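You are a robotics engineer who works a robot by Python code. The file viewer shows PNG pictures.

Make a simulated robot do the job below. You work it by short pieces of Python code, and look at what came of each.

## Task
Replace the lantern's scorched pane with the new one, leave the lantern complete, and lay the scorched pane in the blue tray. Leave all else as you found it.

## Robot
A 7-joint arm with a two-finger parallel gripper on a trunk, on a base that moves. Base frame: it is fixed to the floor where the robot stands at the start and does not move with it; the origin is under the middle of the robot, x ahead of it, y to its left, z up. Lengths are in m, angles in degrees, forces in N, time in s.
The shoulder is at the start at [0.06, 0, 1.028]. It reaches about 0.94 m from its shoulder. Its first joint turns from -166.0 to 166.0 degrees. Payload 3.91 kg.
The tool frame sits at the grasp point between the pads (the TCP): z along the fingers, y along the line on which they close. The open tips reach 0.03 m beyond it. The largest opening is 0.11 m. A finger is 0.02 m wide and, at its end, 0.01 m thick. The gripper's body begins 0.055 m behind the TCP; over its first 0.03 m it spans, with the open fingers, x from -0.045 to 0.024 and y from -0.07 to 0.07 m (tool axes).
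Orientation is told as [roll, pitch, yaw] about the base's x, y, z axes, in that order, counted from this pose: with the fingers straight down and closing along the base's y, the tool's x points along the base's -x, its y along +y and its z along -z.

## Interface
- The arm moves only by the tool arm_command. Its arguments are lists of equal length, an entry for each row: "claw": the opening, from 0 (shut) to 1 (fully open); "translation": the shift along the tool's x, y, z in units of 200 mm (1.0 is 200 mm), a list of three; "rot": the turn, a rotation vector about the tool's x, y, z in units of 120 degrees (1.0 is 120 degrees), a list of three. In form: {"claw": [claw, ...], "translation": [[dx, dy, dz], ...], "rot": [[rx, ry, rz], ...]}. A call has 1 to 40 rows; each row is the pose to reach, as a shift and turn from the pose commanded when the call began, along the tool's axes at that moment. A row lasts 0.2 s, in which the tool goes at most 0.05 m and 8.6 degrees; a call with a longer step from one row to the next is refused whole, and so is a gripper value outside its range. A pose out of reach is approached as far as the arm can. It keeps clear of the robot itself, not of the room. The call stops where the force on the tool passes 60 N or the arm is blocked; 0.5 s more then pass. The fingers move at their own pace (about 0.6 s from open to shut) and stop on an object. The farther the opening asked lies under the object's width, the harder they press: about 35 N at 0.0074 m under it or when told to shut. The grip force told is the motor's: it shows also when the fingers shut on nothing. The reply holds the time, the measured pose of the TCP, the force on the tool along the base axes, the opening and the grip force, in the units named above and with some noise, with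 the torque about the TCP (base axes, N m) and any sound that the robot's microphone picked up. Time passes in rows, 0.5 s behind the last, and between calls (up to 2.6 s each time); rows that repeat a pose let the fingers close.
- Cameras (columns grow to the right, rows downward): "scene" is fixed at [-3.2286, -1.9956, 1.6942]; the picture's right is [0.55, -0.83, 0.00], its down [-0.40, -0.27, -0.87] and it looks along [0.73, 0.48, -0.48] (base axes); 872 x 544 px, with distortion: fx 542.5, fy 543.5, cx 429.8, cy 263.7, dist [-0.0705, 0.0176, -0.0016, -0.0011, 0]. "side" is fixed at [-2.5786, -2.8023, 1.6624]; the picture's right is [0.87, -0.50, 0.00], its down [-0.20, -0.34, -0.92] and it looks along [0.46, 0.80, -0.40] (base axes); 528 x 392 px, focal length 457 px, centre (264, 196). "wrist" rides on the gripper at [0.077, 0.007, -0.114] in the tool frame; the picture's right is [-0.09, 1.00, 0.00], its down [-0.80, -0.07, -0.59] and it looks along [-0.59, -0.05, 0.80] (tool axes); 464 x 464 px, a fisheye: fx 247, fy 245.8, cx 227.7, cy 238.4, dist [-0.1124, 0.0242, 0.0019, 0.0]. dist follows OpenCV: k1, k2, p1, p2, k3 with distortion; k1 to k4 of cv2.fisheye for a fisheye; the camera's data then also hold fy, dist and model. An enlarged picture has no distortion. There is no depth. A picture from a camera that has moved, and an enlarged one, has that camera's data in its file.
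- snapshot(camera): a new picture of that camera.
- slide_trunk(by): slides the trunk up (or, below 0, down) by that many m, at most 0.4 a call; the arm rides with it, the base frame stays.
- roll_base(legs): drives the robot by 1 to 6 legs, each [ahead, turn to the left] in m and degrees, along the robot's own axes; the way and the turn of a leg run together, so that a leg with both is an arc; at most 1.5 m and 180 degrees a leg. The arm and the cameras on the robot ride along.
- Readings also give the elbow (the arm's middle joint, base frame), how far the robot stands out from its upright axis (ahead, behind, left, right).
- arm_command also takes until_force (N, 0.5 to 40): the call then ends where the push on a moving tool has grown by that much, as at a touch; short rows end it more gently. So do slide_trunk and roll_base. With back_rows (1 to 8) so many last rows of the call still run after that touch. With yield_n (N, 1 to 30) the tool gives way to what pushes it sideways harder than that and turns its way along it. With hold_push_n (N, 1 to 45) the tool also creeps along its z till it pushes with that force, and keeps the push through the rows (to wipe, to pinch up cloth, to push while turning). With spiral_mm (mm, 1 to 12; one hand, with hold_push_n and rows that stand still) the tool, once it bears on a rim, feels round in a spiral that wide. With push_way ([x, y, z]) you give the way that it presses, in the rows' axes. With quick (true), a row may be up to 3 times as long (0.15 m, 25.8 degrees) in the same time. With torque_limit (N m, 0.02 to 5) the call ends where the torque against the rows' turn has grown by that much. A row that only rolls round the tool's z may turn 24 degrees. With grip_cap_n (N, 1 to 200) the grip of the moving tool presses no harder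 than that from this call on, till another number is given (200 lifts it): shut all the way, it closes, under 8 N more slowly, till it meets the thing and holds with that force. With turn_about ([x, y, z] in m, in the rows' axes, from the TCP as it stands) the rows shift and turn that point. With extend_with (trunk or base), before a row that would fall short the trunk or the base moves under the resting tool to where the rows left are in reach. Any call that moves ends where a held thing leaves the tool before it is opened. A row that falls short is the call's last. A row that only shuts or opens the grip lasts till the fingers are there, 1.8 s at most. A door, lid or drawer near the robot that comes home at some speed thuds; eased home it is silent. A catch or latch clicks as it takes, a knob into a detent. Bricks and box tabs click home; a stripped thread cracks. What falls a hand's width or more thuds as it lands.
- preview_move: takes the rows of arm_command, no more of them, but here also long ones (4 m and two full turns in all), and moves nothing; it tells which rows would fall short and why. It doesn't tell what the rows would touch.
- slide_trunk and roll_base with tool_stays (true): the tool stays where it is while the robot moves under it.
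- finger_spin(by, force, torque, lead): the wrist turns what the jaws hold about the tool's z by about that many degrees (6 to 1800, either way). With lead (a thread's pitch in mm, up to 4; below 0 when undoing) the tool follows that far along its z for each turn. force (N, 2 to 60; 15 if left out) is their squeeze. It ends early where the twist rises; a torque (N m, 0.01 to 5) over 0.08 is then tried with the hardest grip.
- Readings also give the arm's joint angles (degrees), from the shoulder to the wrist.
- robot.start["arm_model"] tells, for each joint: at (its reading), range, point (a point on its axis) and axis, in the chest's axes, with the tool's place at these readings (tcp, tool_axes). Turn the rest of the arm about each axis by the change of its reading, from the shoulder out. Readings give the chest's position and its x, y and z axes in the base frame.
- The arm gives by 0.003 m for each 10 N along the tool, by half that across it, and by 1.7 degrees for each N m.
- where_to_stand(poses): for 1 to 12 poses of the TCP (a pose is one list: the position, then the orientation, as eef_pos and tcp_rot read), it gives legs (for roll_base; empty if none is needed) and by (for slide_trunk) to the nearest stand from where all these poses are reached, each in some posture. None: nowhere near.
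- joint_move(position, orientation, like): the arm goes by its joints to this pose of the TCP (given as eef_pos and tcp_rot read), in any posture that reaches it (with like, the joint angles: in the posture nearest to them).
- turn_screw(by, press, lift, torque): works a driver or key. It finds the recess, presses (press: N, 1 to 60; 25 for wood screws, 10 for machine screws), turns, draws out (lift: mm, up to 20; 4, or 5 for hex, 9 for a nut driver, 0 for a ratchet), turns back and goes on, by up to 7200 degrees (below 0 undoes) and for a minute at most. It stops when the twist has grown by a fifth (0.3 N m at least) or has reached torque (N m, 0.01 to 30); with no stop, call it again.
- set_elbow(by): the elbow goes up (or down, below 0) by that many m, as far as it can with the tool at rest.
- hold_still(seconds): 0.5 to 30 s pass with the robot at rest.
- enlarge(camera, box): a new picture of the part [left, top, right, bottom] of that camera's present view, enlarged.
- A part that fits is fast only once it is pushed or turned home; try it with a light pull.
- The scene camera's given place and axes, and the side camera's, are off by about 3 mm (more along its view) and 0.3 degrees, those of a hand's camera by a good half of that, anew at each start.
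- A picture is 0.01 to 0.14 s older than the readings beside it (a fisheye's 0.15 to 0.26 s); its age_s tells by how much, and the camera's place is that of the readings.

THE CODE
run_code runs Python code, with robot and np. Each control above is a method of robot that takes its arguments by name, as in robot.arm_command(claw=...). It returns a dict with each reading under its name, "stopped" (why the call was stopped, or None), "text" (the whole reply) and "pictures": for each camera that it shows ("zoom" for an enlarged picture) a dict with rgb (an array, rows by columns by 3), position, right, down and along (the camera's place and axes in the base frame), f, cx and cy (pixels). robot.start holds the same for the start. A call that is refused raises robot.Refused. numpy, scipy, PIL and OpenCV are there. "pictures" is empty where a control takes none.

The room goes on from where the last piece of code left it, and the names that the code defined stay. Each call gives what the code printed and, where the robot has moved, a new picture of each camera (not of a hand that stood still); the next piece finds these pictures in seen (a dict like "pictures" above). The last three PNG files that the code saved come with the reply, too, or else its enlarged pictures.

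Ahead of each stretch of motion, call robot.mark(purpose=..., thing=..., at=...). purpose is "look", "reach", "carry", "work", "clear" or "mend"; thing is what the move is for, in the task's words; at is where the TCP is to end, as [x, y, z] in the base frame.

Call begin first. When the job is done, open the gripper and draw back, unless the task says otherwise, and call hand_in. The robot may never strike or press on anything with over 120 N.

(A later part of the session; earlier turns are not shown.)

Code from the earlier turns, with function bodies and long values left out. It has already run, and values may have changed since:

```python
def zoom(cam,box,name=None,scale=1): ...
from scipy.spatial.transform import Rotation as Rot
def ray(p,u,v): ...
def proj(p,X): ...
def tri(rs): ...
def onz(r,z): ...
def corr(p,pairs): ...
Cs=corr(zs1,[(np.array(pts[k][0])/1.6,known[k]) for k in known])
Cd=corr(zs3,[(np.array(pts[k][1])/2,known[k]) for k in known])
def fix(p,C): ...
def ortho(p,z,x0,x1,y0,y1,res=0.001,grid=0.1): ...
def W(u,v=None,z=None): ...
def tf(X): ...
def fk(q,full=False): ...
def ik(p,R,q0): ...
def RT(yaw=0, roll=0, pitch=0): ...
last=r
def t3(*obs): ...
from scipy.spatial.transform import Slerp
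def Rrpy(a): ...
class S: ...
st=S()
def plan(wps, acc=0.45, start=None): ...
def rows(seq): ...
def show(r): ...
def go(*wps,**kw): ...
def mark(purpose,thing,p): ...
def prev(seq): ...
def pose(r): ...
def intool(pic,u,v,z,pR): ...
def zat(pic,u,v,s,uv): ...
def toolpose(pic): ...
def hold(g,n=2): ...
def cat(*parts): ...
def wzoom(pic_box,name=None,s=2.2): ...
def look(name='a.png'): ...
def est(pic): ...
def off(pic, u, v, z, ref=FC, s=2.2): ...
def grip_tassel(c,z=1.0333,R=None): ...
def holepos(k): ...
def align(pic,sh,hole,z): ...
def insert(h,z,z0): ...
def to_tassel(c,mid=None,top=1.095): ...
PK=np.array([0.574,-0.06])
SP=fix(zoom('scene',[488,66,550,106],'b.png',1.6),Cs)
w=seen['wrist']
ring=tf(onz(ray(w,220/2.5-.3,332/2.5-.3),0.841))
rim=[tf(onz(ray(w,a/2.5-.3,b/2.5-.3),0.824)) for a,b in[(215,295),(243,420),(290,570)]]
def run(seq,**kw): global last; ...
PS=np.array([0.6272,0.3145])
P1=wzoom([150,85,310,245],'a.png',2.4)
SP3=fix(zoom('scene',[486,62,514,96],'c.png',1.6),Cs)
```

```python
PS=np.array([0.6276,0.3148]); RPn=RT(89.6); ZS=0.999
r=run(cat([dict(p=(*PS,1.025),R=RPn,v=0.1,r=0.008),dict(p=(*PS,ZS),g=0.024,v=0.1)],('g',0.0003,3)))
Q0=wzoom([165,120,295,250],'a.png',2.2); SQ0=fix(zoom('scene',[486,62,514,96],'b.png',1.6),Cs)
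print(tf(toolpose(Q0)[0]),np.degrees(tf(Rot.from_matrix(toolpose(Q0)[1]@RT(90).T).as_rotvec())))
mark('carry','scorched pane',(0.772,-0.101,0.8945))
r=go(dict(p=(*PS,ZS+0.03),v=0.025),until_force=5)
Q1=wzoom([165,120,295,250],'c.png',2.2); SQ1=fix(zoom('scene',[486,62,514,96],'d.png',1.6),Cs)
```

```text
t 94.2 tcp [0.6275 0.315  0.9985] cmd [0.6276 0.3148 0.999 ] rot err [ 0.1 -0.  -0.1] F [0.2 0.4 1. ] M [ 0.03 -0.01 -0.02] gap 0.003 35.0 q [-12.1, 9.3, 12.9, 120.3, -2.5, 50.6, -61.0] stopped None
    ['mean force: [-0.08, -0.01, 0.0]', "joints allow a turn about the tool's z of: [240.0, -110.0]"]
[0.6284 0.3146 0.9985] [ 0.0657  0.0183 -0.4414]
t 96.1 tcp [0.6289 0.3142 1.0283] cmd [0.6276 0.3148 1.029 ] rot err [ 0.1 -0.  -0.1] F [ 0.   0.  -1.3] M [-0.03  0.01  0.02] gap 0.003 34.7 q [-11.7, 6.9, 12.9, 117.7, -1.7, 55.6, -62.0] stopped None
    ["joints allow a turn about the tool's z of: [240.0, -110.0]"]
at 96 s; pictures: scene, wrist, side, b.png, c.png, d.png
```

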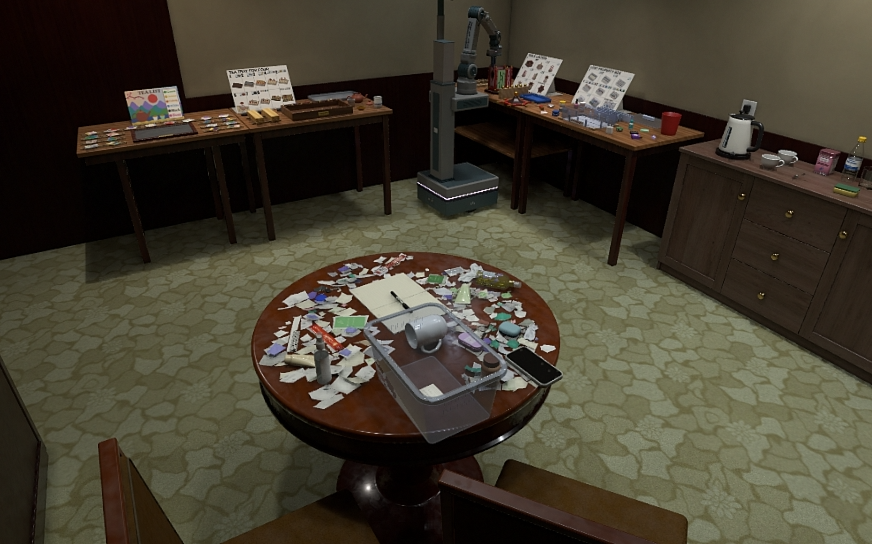

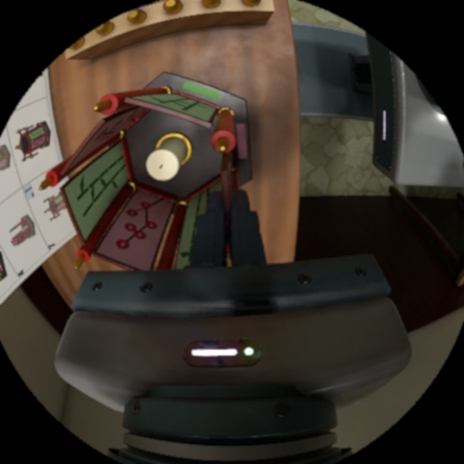

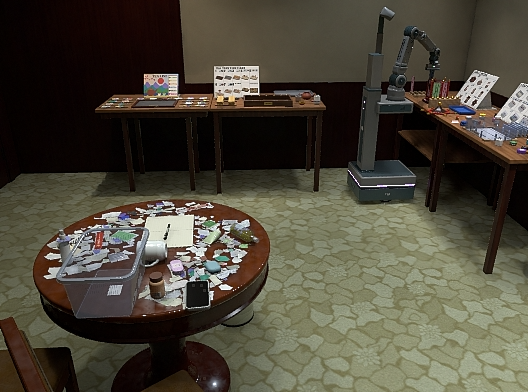

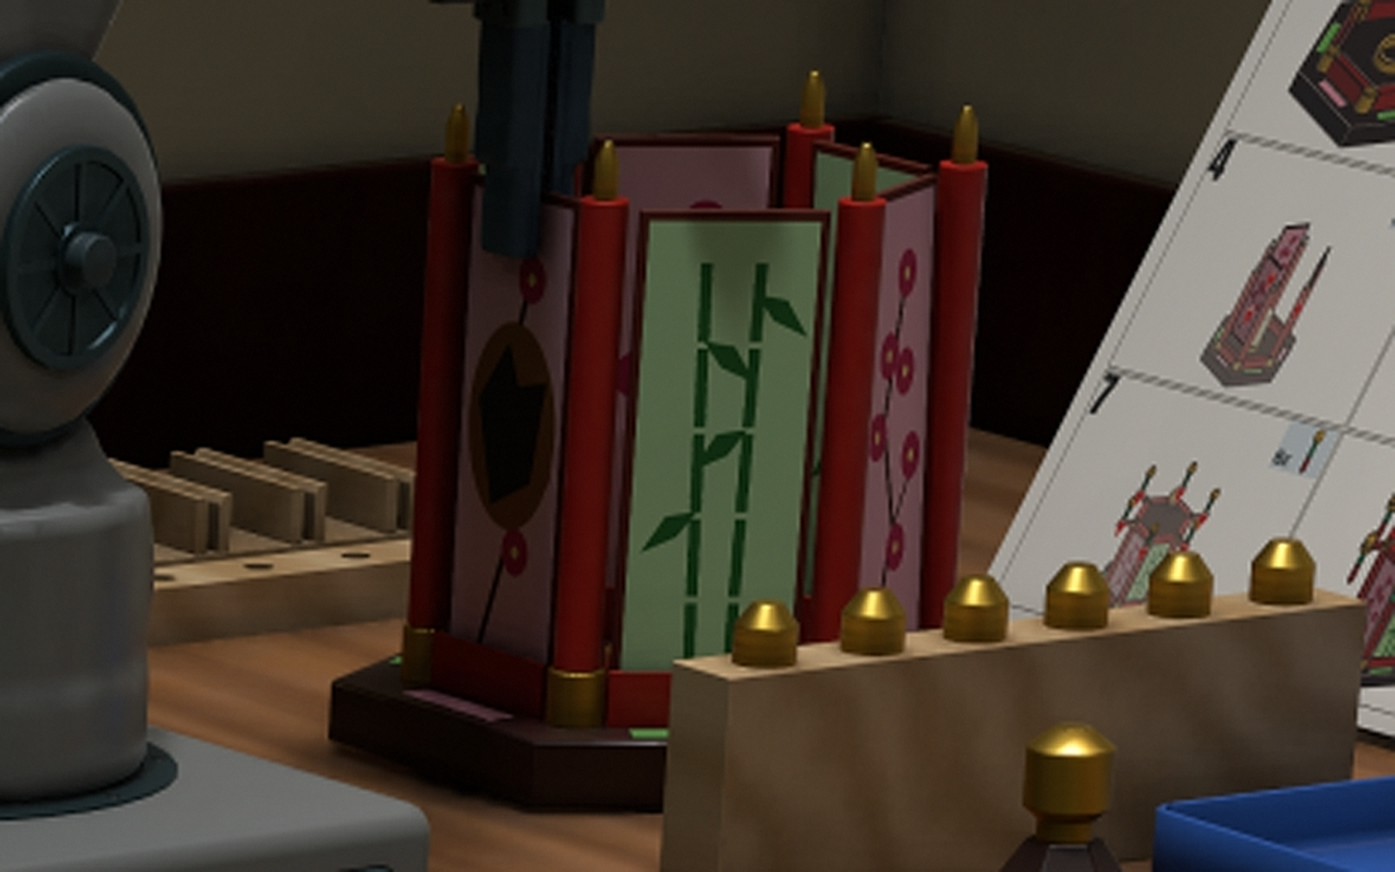

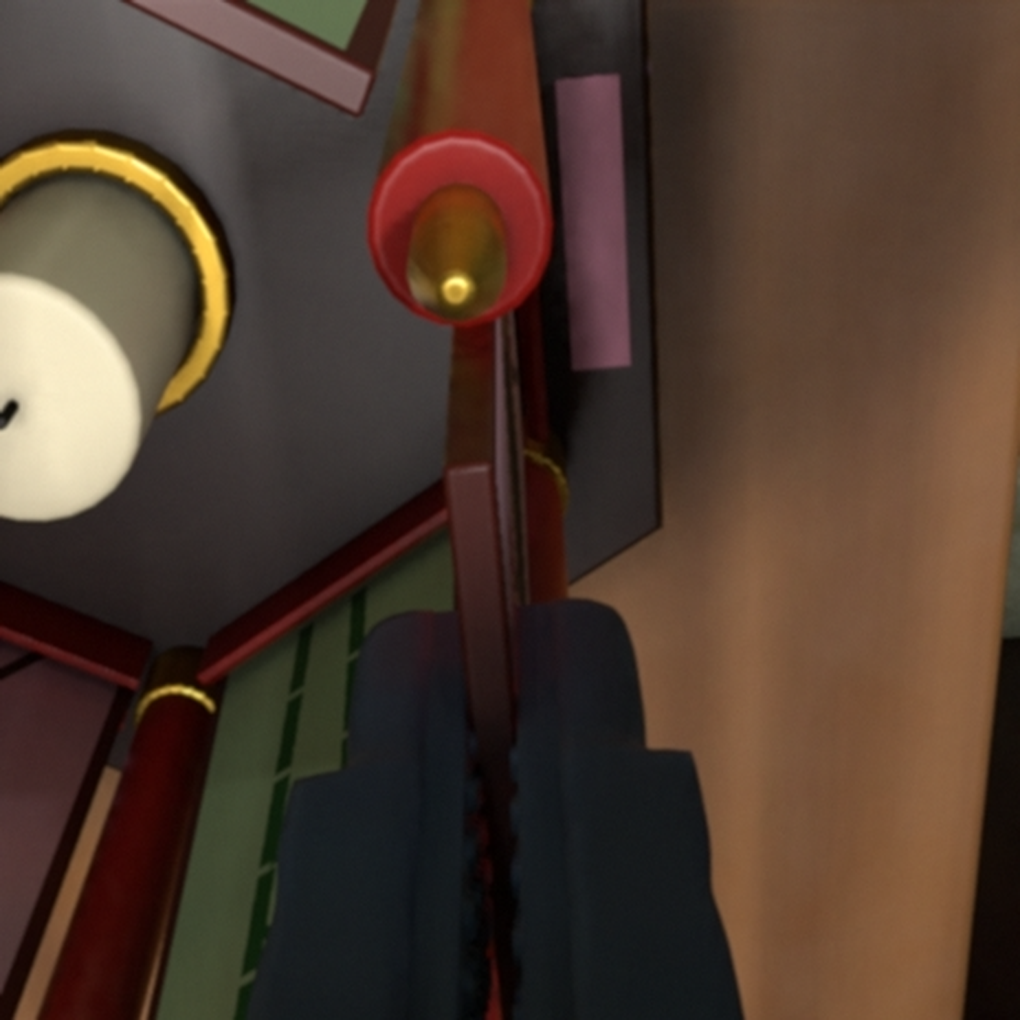

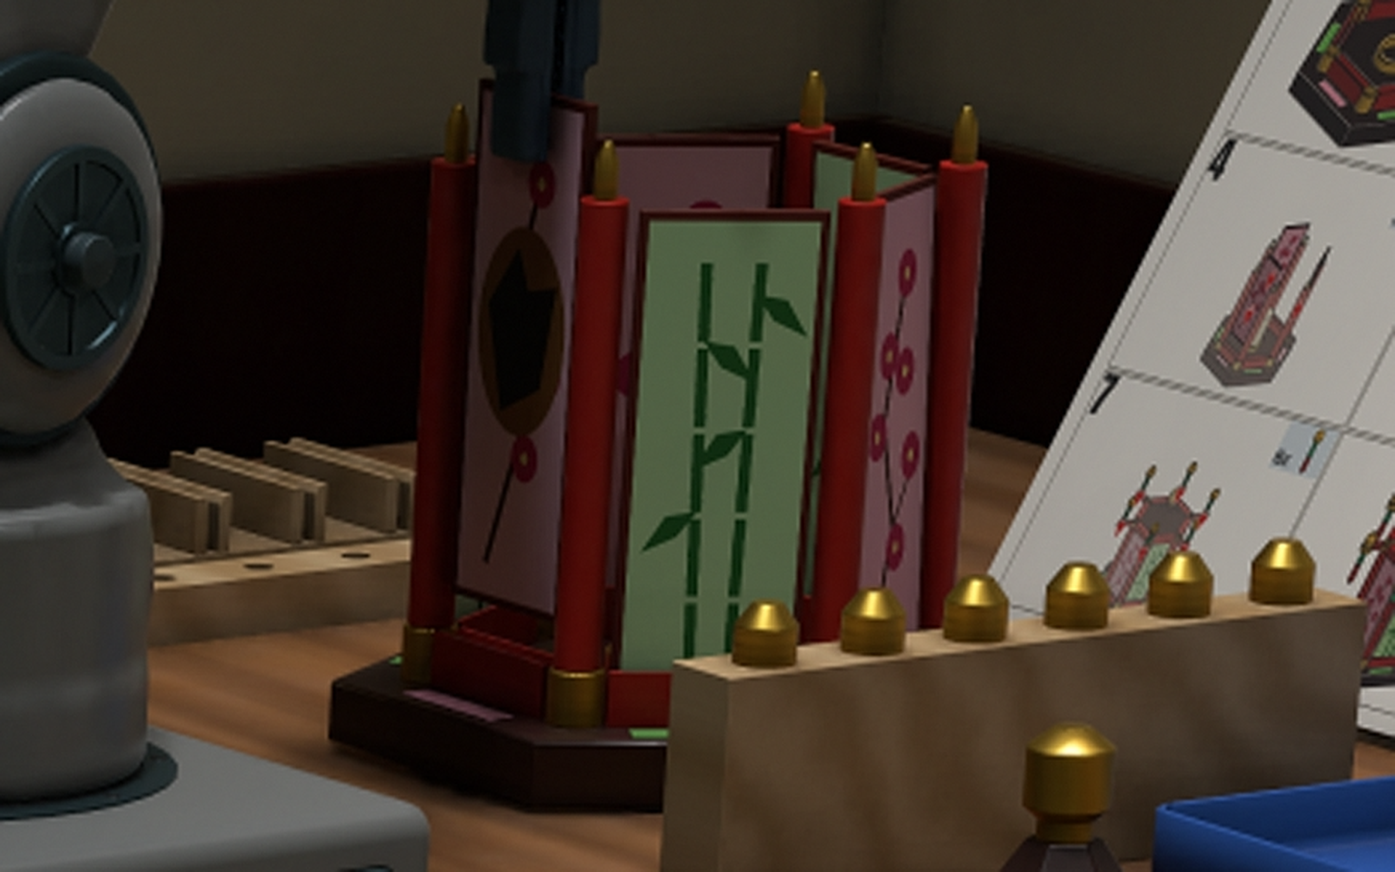

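```python
def onu(pic,a,b,s,u):
    o,d=ray(pic,a/s,b/s); o=tf(o);d=tf(d); return o+d*(u-o[0])/d[0]
print([onu(SQ1,a,b,1.6,0.6262) for a,b in[(455,591),(554,617),(481,80),(591,106)]])
print('corner in tool',intool(Q1,469/2.2,467/2.2,0.0105,toolpose(Q1)))
LB=0.1755
def planB(wps,acc=0.4,L=None):
    L=LB if L is None else L
    sq=plan(wps,acc=acc,start=(st.p+st.R[:,2]*L,st.R,st.g))
    return [(p-R[:,2]*L,R,g) for p,R,g in sq]
zb=tf(st.p)[2]-LB
sq=planB([dict(p=(*PS,1.02),v=0.12,r=0),dict(p=(*PS,1.06),r=0.04),dict(p=(0.735,0.15,1.04),R=RT(10,8),r=0.08),dict(p=(0.772,0.052,0.925),R=RT(-1,40),v=0.16,r=0.05),dict(p=(0.772,0.052,0.83),R=RT(-1,58),v=0.12)])
pp=st.p;Rp=st.R
for p,R,g in sq:
    print(tf(p),tf(p+R[:,2]*LB),round(np.linalg.norm(p-pp),3),round(np.degrees(Rot.from_matrix(R@Rp.T).magnitude()),1)); pp=p;Rp=R
prev(sq)
```

```text
[array([0.6262, 0.3425, 0.8559]), array([0.6262, 0.2856, 0.8569]), array([0.6262, 0.3432, 1.0202]), array([0.6262, 0.2813, 1.0203])]
corner in tool [0.0301 0.0012 0.0105]
[0.6276 0.3148 1.0369] [0.6276 0.3148 0.8614] 0.008 0.0
[0.6276 0.3148 1.0586] [0.6276 0.3148 0.8831] 0.022 0.0
[0.6276 0.3148 1.0823] [0.6276 0.3148 0.9068] 0.024 0.0
[0.6276 0.3148 1.1061] [0.6276 0.3148 0.9306] 0.024 0.0
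[0.6276 0.3148 1.1299] [0.6276 0.3148 0.9544] 0.024 0.0
[0.6276 0.3148 1.1537] [0.6276 0.3148 0.9782] 0.024 0.0
[0.6276 0.3148 1.1775] [0.6276 0.3148 1.002 ] 0.024 0.0
[0.6276 0.3148 1.2018] [0.6276 0.3148 1.0263] 0.024 0.0
[0.6336 0.3056 1.2298] [0.6335 0.3058 1.0543] 0.03 0.6
[0.6415 0.2937 1.232 ] [0.6399 0.2959 1.0565] 0.014 7.5
[0.6515 0.278  1.2315] [0.6487 0.2824 1.0561] 0.019 7.5
[0.6624 0.2602 1.2295] [0.6588 0.2669 1.0542] 0.021 7.5
[0.6731 0.2422 1.2275] [0.6689 0.2514 1.0523] 0.021 7.5
[0.6835 0.2242 1.2255] [0.679  0.2359 1.0504] 0.021 7.5
[0.6935 0.2062 1.2234] [0.6892 0.2203 1.0485] 0.021 7.5
[0.703  0.1883 1.2209] [0.6991 0.205  1.0463] 0.02 7.5
[0.7115 0.171  1.2171] [0.7083 0.19   1.0427] 0.02 7.5
[0.7191 0.1543 1.212 ] [0.7169 0.1756 1.0378] 0.019 7.5
[0.7257 0.1383 1.2054] [0.7248 0.1616 1.0315] 0.019 7.5
[0.7339 0.1143 1.1951] [0.7332 0.1459 1.0225] 0.027 5.5
[0.7446 0.0777 1.1765] [0.7428 0.1263 1.0079] 0.042 6.0
[0.7532 0.0427 1.1531] [0.7508 0.1078 0.9902] 0.043 6.0
[0.7598 0.0092 1.1256] [0.7576 0.0903 0.9699] 0.044 6.0
[ 0.7654 -0.0224  1.0959] [0.7638 0.0737 0.949 ] 0.044 6.0
[ 0.7686 -0.0483  1.0634] [0.7683 0.0618 0.9267] 0.042 5.9
[ 0.7708 -0.0653  1.0334] [0.7708 0.0553 0.9059] 0.035 4.6
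[ 0.7719 -0.078   1.001 ] [0.7719 0.0522 0.8833] 0.035 4.5
[ 0.772  -0.087   0.9666] [0.772  0.052  0.8596] 0.035 4.5
[ 0.772  -0.0944  0.9347] [0.772  0.052  0.8379] 0.033 4.1
[ 0.772  -0.0968  0.923 ] [0.772 0.052 0.83 ] 0.012 1.5
30 every row is in reach
at 96 s; pictures: scene, wrist, side
```

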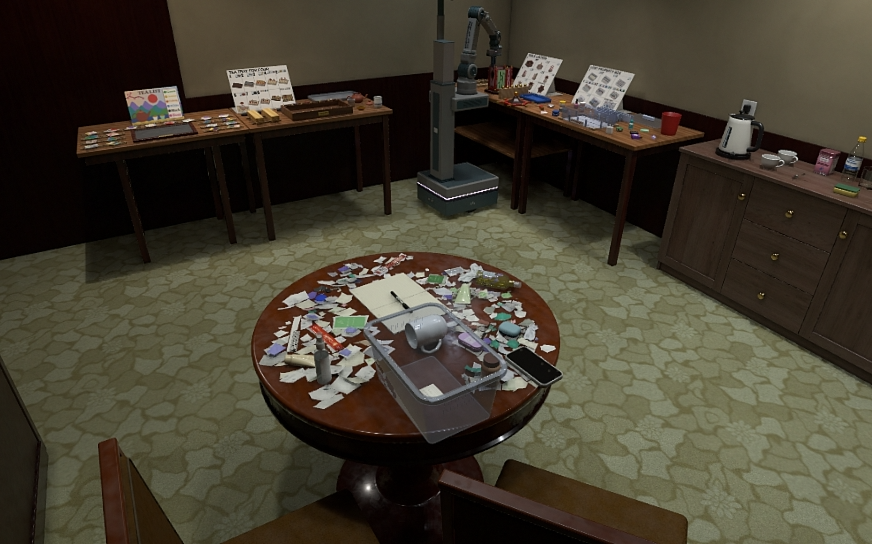

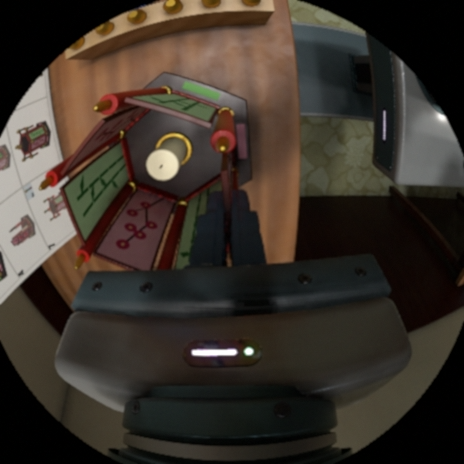

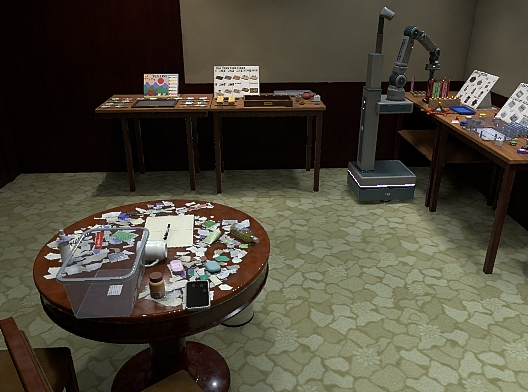

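```python
LB=0.1725
Rend=RT(-1,58); sl=Slerp([0,1],Rot.from_matrix(np.array([st.R,Rend]))); Rf=lambda f: sl([f]).as_matrix()[0]
sq=planB([dict(p=(*PS,1.02),v=0.12,r=0),dict(p=(*PS,1.06),v=0.12,r=0.04),dict(p=(0.735,0.15,1.045),R=Rf(0.46),v=0.15,r=0.08),dict(p=(0.772,0.052,0.93),R=Rf(0.83),v=0.14,r=0.05),dict(p=(0.772,0.052,0.83),R=Rend,v=0.11)])
pp=st.p;Rp=st.R;mx=0
for p,R,g in sq:
    mx=max(mx,np.linalg.norm(p-pp)); pp=p
print(mx,len(sq)); prev(sq)
assert mx<0.05
r=run(sq)
ST1=fix(zoom('scene',[510,80,565,110],'b.png',1.6),Cs); DT1=fix(zoom('side',[440,90,490,125],'c.png',2),Cd)
T1=wzoom([110,60,340,270],'a.png',2.4)
```

```text
0.03292454210452086 31
31 every row is in reach
t 102.6 tcp [ 0.7734 -0.0939  0.9194] cmd [ 0.772  -0.0943  0.9214] rot err [-0.1  -0.05  0.23] F [-0.4 -0.1 -0.8] M [-0.    0.03  0.  ] gap 0.003 34.9 q [36.8, 57.5, -9.0, 68.6, 46.7, 100.5, -53.3] stopped None
    ["joints allow a turn about the tool's z of: [230.0, -180.0]"]
at 103 s; pictures: scene, wrist, side, b.png, c.png, a.png
```

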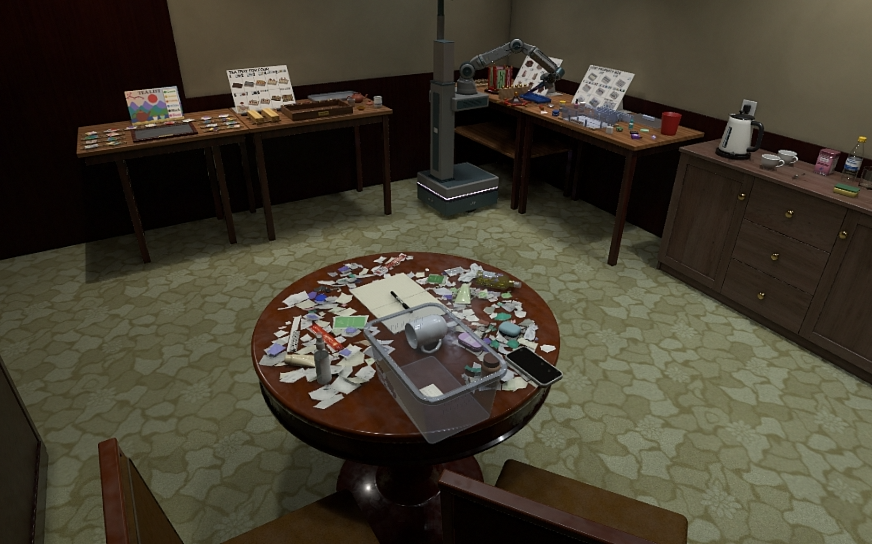

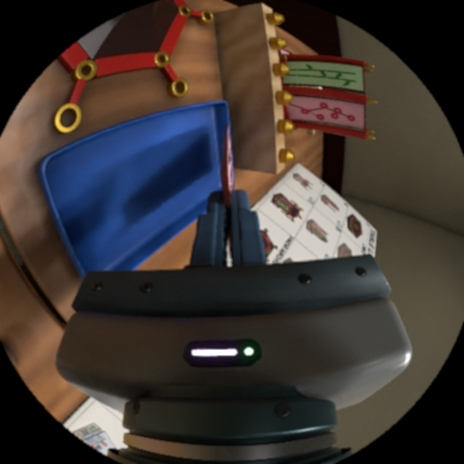

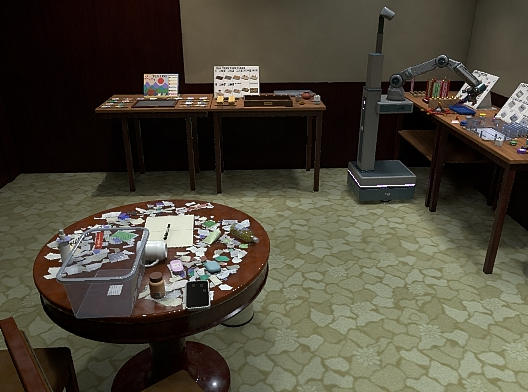

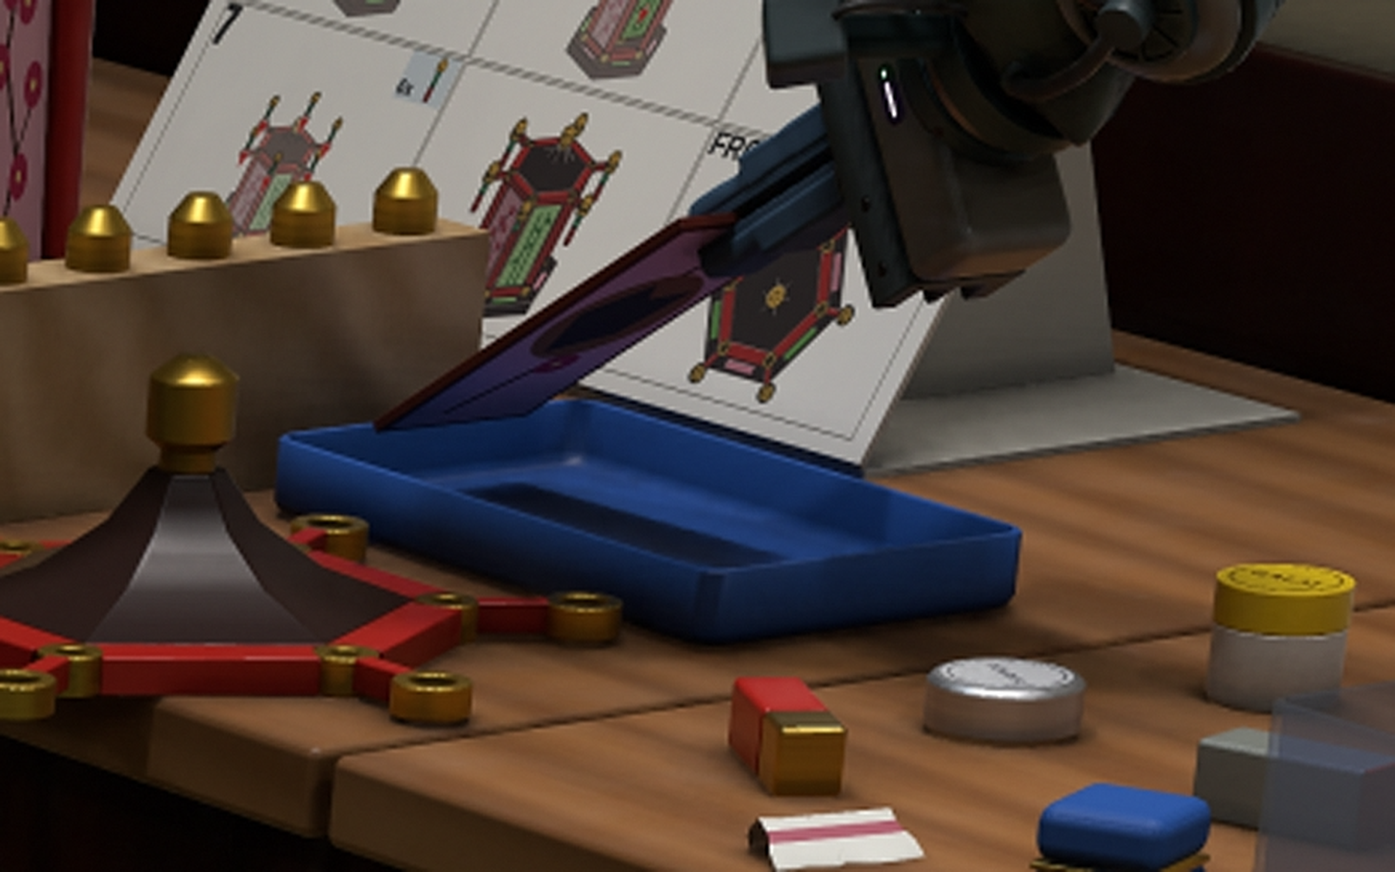

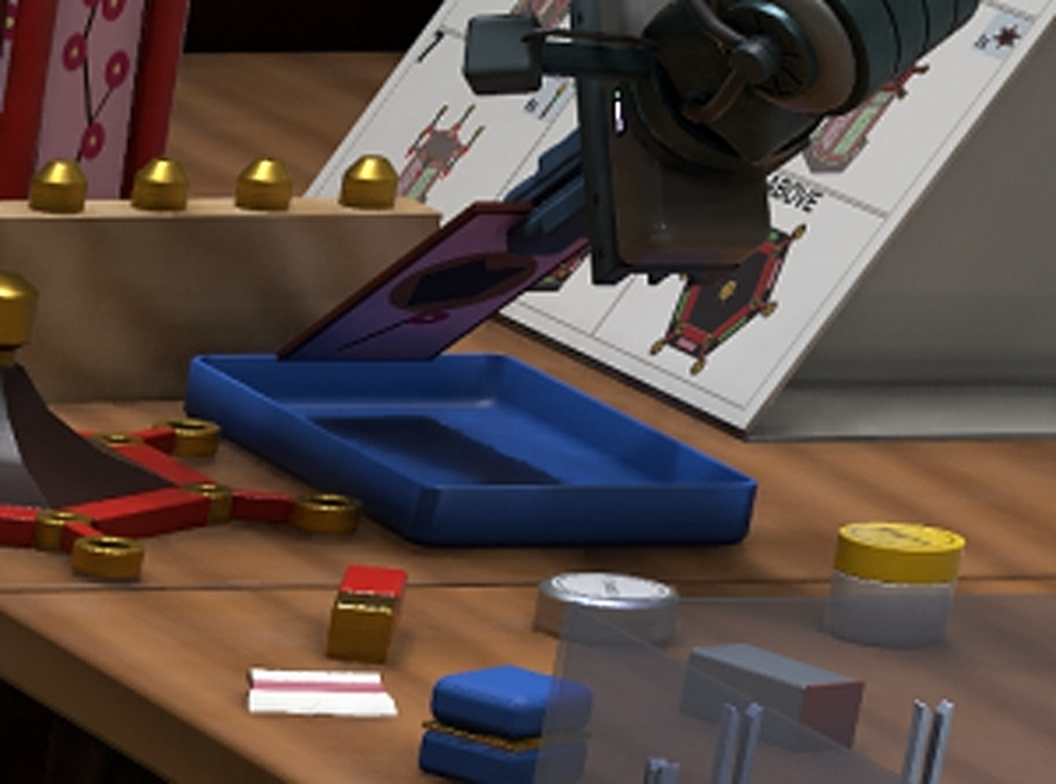

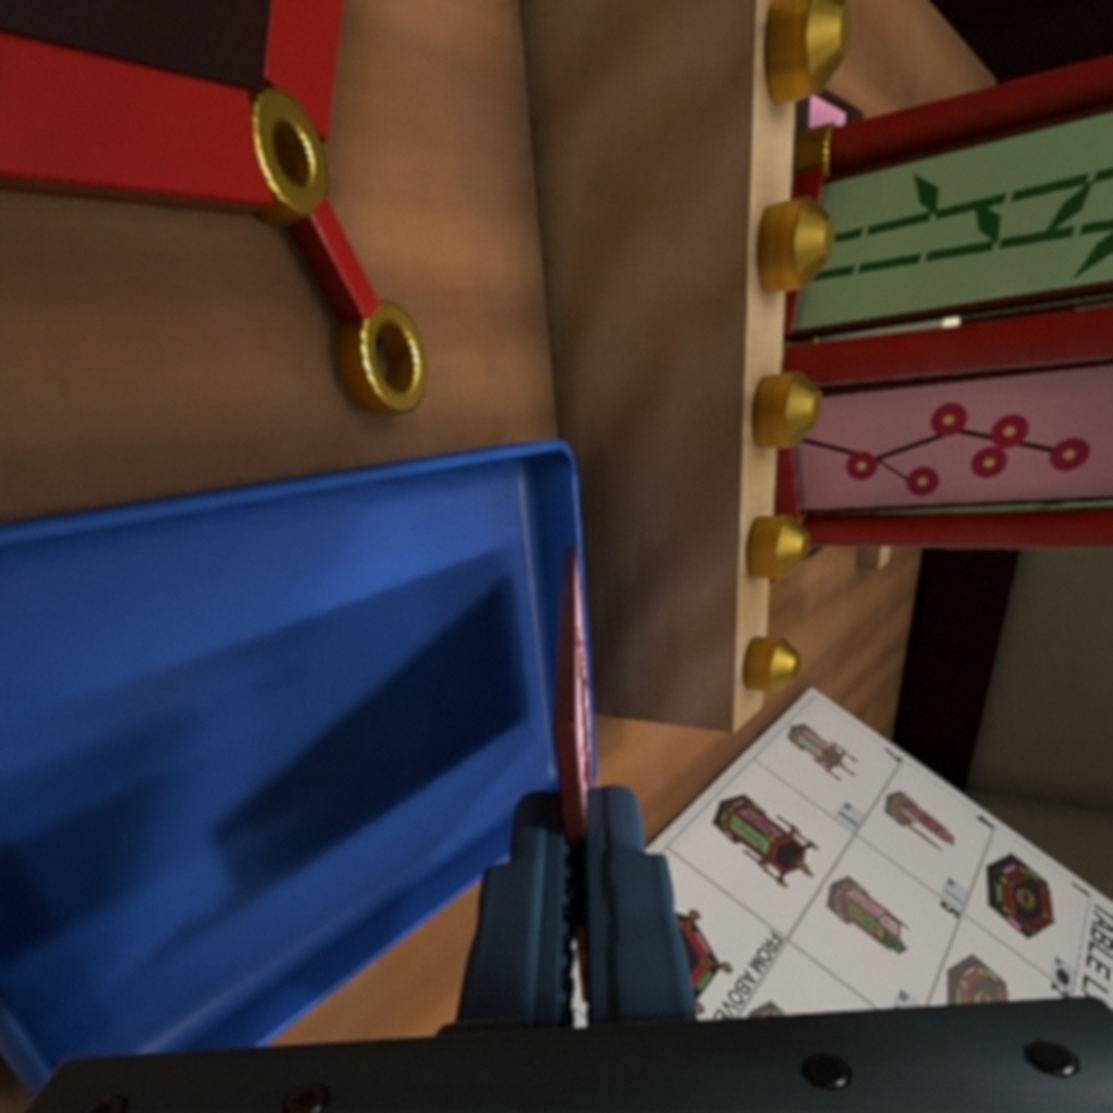

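```python
print('pane corner',t3((T1,572,547,2.4),(ST1,376,428,1.6),(DT1,278,357,2)))
print('floor corner',t3((T1,553,772,2.4),(ST1,575,460,1.6),(DT1,487,404,2)))
print('floor line',[tf(onz(ray(T1,a/2.4,b/2.4),z)) for z in(0.802,0.804) for a,b in[(521,480),(548,740)]])
print('rim',t3((T1,572,450,2.4),(ST1,283,437,1.6)))
print('jar',t3((ST1,1285,578,1.6),(DT1,900,537,2)),tf(onz(ray(ST1,1277/1.6,695/1.6),0.80)))
print('tin',t3((ST1,1005,675,1.6),(DT1,608,586,2)))
print(tf(toolpose(T1)[0]))
```

```text
pane corner (array([0.7434, 0.0564, 0.8271]), [0.0006, 0.0004, 0.0008])
floor corner (array([0.8302, 0.0561, 0.8074]), [0.001, 0.0014, 0.0011])
floor line [array([0.7239, 0.065 , 0.802 ]), array([0.819 , 0.0612, 0.802 ]), array([0.7236, 0.0623, 0.804 ]), array([0.8177, 0.0585, 0.804 ])]
rim (array([0.7159, 0.0687, 0.8234]), [0.0012, 0.0012])
jar (array([ 0.819 , -0.2914,  0.8367]), [0.0005, 0.0005]) [ 0.8227 -0.2901  0.8   ]
tin (array([ 0.719 , -0.2805,  0.8168]), [0.001, 0.001])
[ 0.774  -0.0966  0.9198]
at 103 s; pictures: none, as the robot has not moved
```

```python
sq=planB([dict(p=(0.772,0.044,0.809),R=RT(-1,60),v=0.04)])
sq+= [(sq[-1][0],sq[-1][1],0.016)]*2
r=run(sq)
ST2=fix(zoom('scene',[510,80,565,110],'a.png',1.6),Cs)
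def fromF(v,z,al,g):
    R=RT(-1,90-al); return (W(0.772,v,z)+R@np.array([0,g/2,-0.03]),R,g)
R=st.R; F0=tf(st.p+R@np.array([0,-0.008,0.03])); print('F0',F0,tf(R[:,1]))
key=np.array([[F0[1],F0[2],30,0.016],[-0.099,0.846,33,0.062],[-0.109,0.8175,41,0.098],[-0.118,0.816,49,0.098],[-0.126,0.817,56,0.098]]); kt=[0,4,8,11,14]
sq=[fromF(*[np.interp(t,kt,key[:,i]) for i in range(4)]) for t in range(1,15)]
for p,R,g in sq: print(tf(p),round(g,3))
prev(sq)
```

```text
t 104.0 tcp [ 0.771  -0.1054  0.8952] cmd [ 0.772  -0.1054  0.8953] rot err [ 0.1  -0.17 -0.1 ] F [ 0.3 -0.2 -0.5] M [ 0.   -0.03 -0.04] gap 0.0158 0.0 q [38.5, 61.7, -8.1, 65.4, 47.2, 101.5, -54.0] stopped None
    ['mean force: [-0.26, 0.33, -0.27]', "joints allow a turn about the tool's z of: [230.0, -180.0]"]
F0 [ 0.7719 -0.0834  0.8733] [0.0175 0.4999 0.8659]
[ 0.7722 -0.1061  0.8936] 0.028
[ 0.7723 -0.1066  0.892 ] 0.039
[ 0.7724 -0.107   0.8902] 0.05
[ 0.7725 -0.1073  0.8883] 0.062
[ 0.7726 -0.1057  0.8852] 0.071
[ 0.7727 -0.1039  0.8817] 0.08
[ 0.7728 -0.1018  0.8781] 0.089
[ 0.7729 -0.0995  0.8742] 0.098
[ 0.7729 -0.0999  0.8732] 0.098
[ 0.7729 -0.1003  0.872 ] 0.098
[ 0.7729 -0.1007  0.8708] 0.098
[ 0.7729 -0.1012  0.8704] 0.098
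[ 0.7729 -0.1016  0.8699] 0.098
[ 0.7729 -0.1022  0.8693] 0.098
14 every row is in reach
at 104 s; pictures: scene, wrist, side, a.png
```

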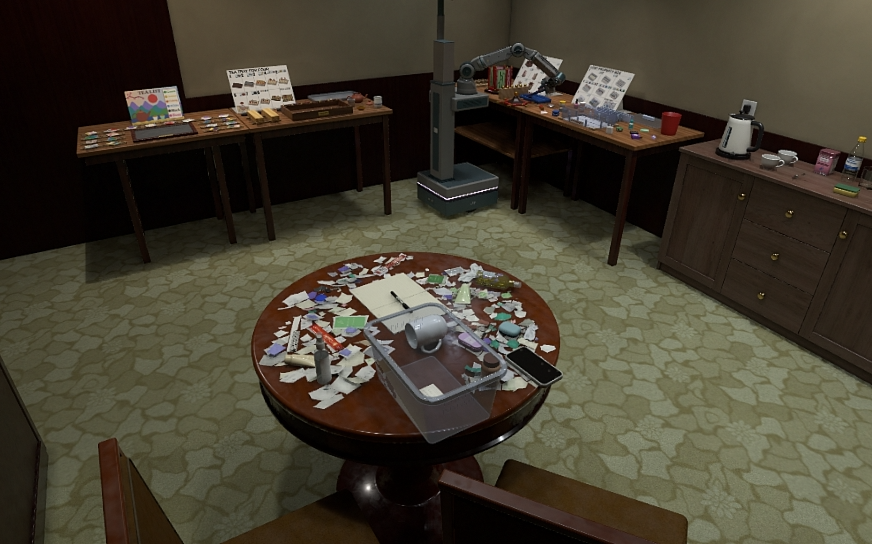

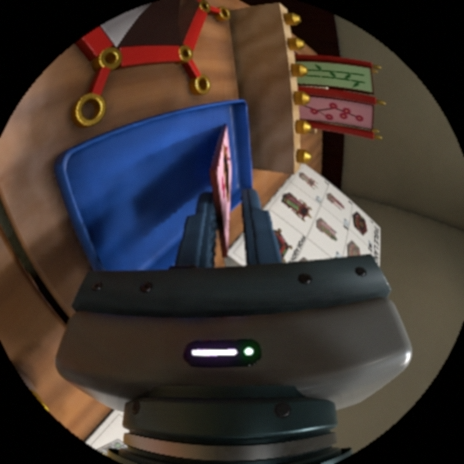

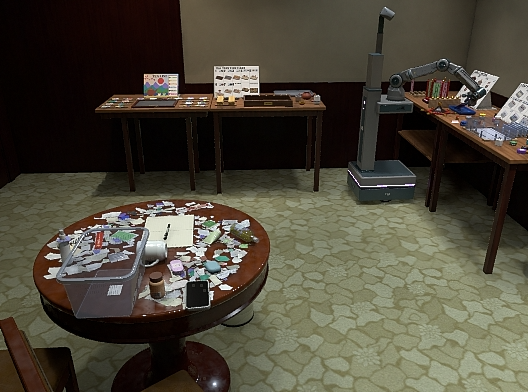

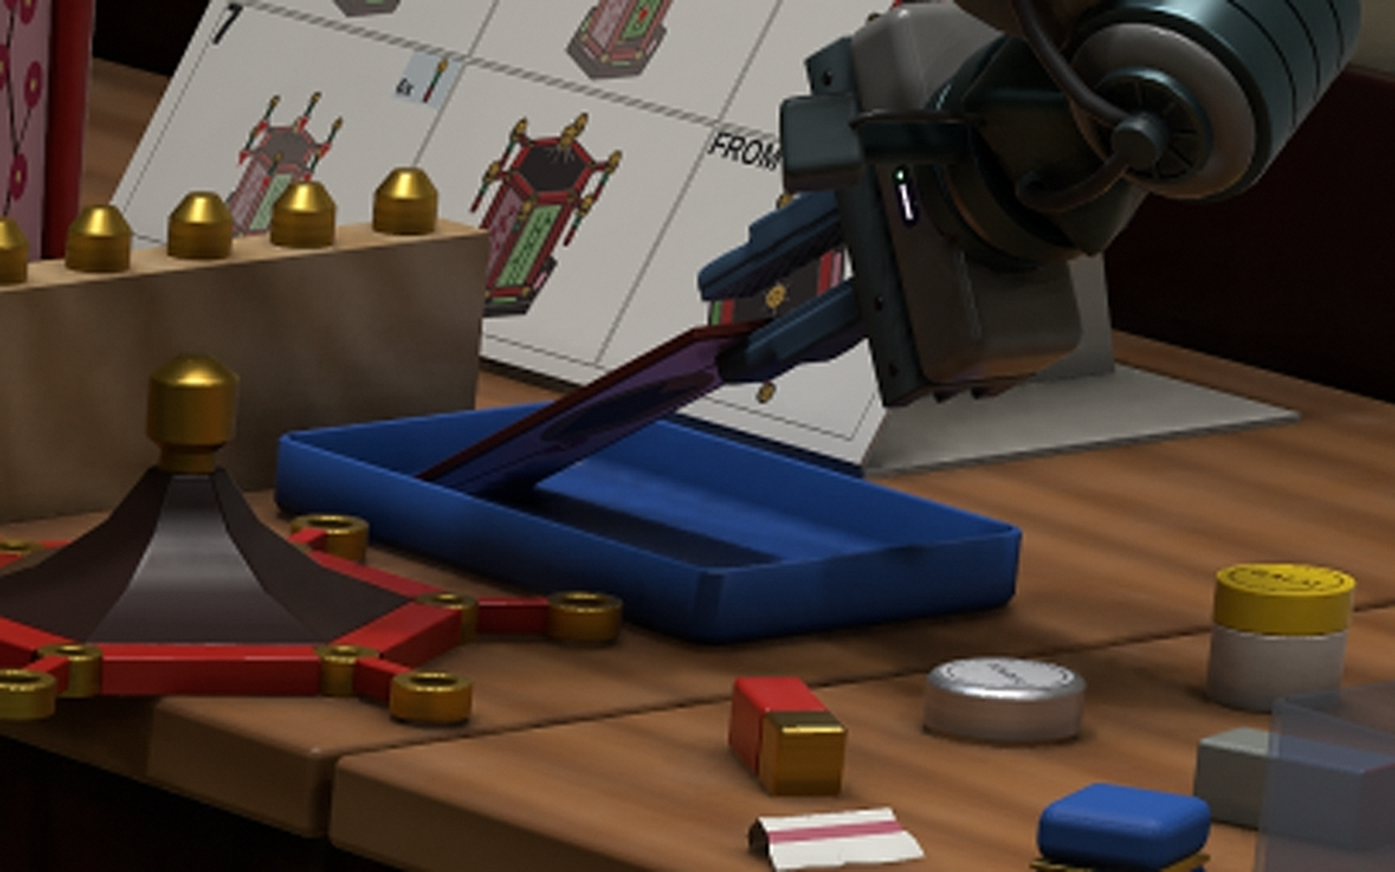

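```python
print('top corner',onu(ST2,695,329,1.6,0.7415),'bottom far',onu(ST2,535,486,1.6,0.805))
r=run(sq)
ST3=fix(zoom('scene',[510,80,565,110],'a.png',1.6),Cs); DT3=fix(zoom('side',[440,90,490,125],'c.png',2),Cd)
```

```text
top corner [ 0.7415 -0.0973  0.8848] bottom far [0.805  0.0475 0.8034]
t 107.3 tcp [ 0.7736 -0.1026  0.8674] cmd [ 0.7729 -0.1022  0.8693] rot err [ 0.51  0.23 -0.28] F [-0.1 -0.6 -0.6] M [ 0.02 -0.01  0.  ] gap 0.0981 0.0 q [27.9, 53.1, -17.0, 77.9, 40.4, 79.2, -56.0] stopped None
    ["joints allow a turn about the tool's z of: [240.0, -180.0]"]
at 107 s; pictures: scene, wrist, side, a.png, c.png
```

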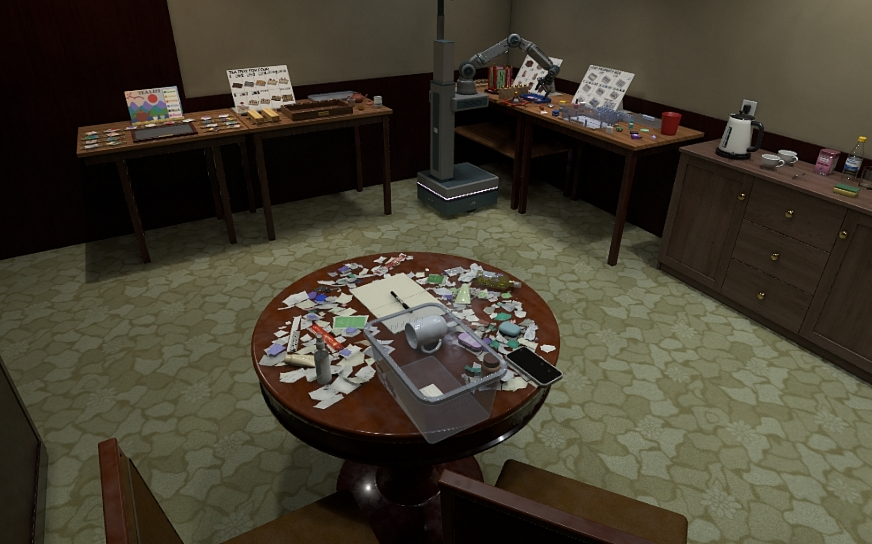

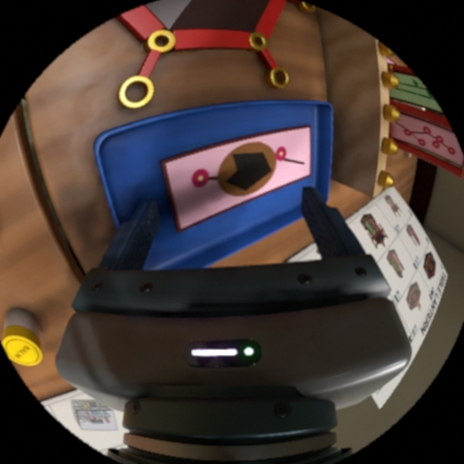

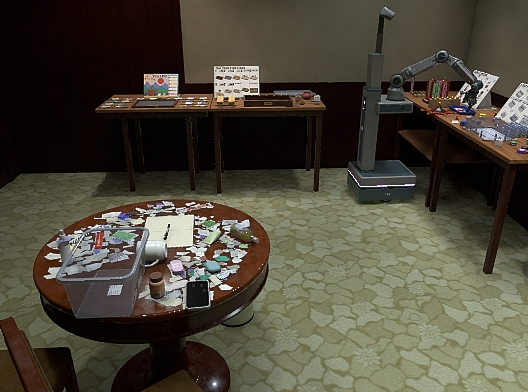

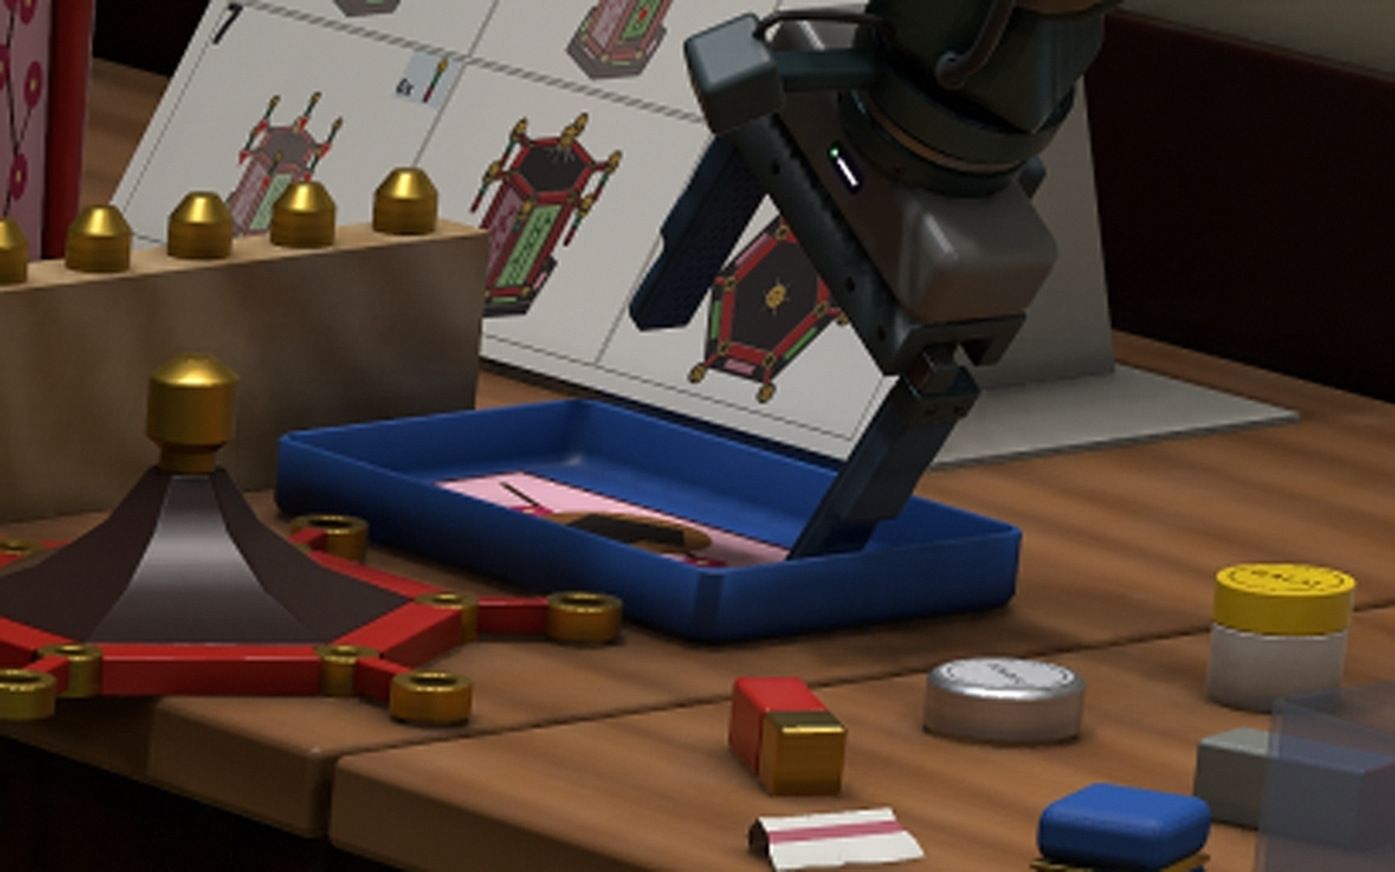

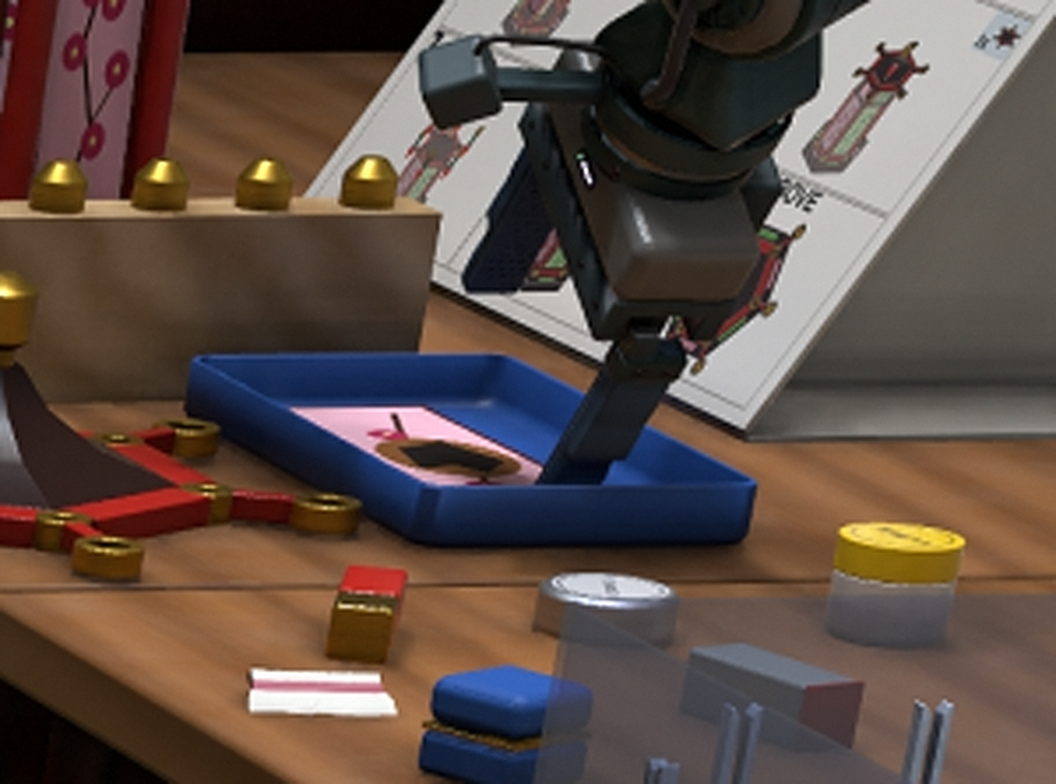

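```python
p=tf(st.p); PN=np.array([0.613,0.693])
mark('reach','new pane',(*PN,0.983))
sl=Slerp([0,1],Rot.from_matrix(np.array([st.R,RPn])))
sq=plan([dict(p=(p[0],p[1],0.915),r=0.03),dict(p=(0.745,-0.02,1.06),R=Rf(0.35),g=0.06,r=0.1),dict(p=(0.65,0.24,1.085),R=Rf(0.85),g=0.035,r=0.08),dict(p=(0.632,0.385,1.075),R=RPn,g=0.03)]); prev(sq)
r=run(sq)
E1=wzoom([170,40,270,140],'a.png',2.4); SE=fix(zoom('scene',[486,62,514,96],'b.png',1.6),Cs)
```

```text
19 every row is in reach
t 111.6 tcp [0.6323 0.3856 1.0742] cmd [0.632 0.385 1.075] rot err [ 0.2  0.1 -0.3] F [-0.   0.1  0.7] M [ 0.02 -0.01  0.  ] gap 0.03 0.1 q [-20.6, 9.7, 12.7, 106.1, -2.2, 64.4, -53.2] stopped None
    ["joints allow a turn about the tool's z of: [230.0, -120.0]"]
at 112 s; pictures: scene, wrist, side, a.png, b.png
```

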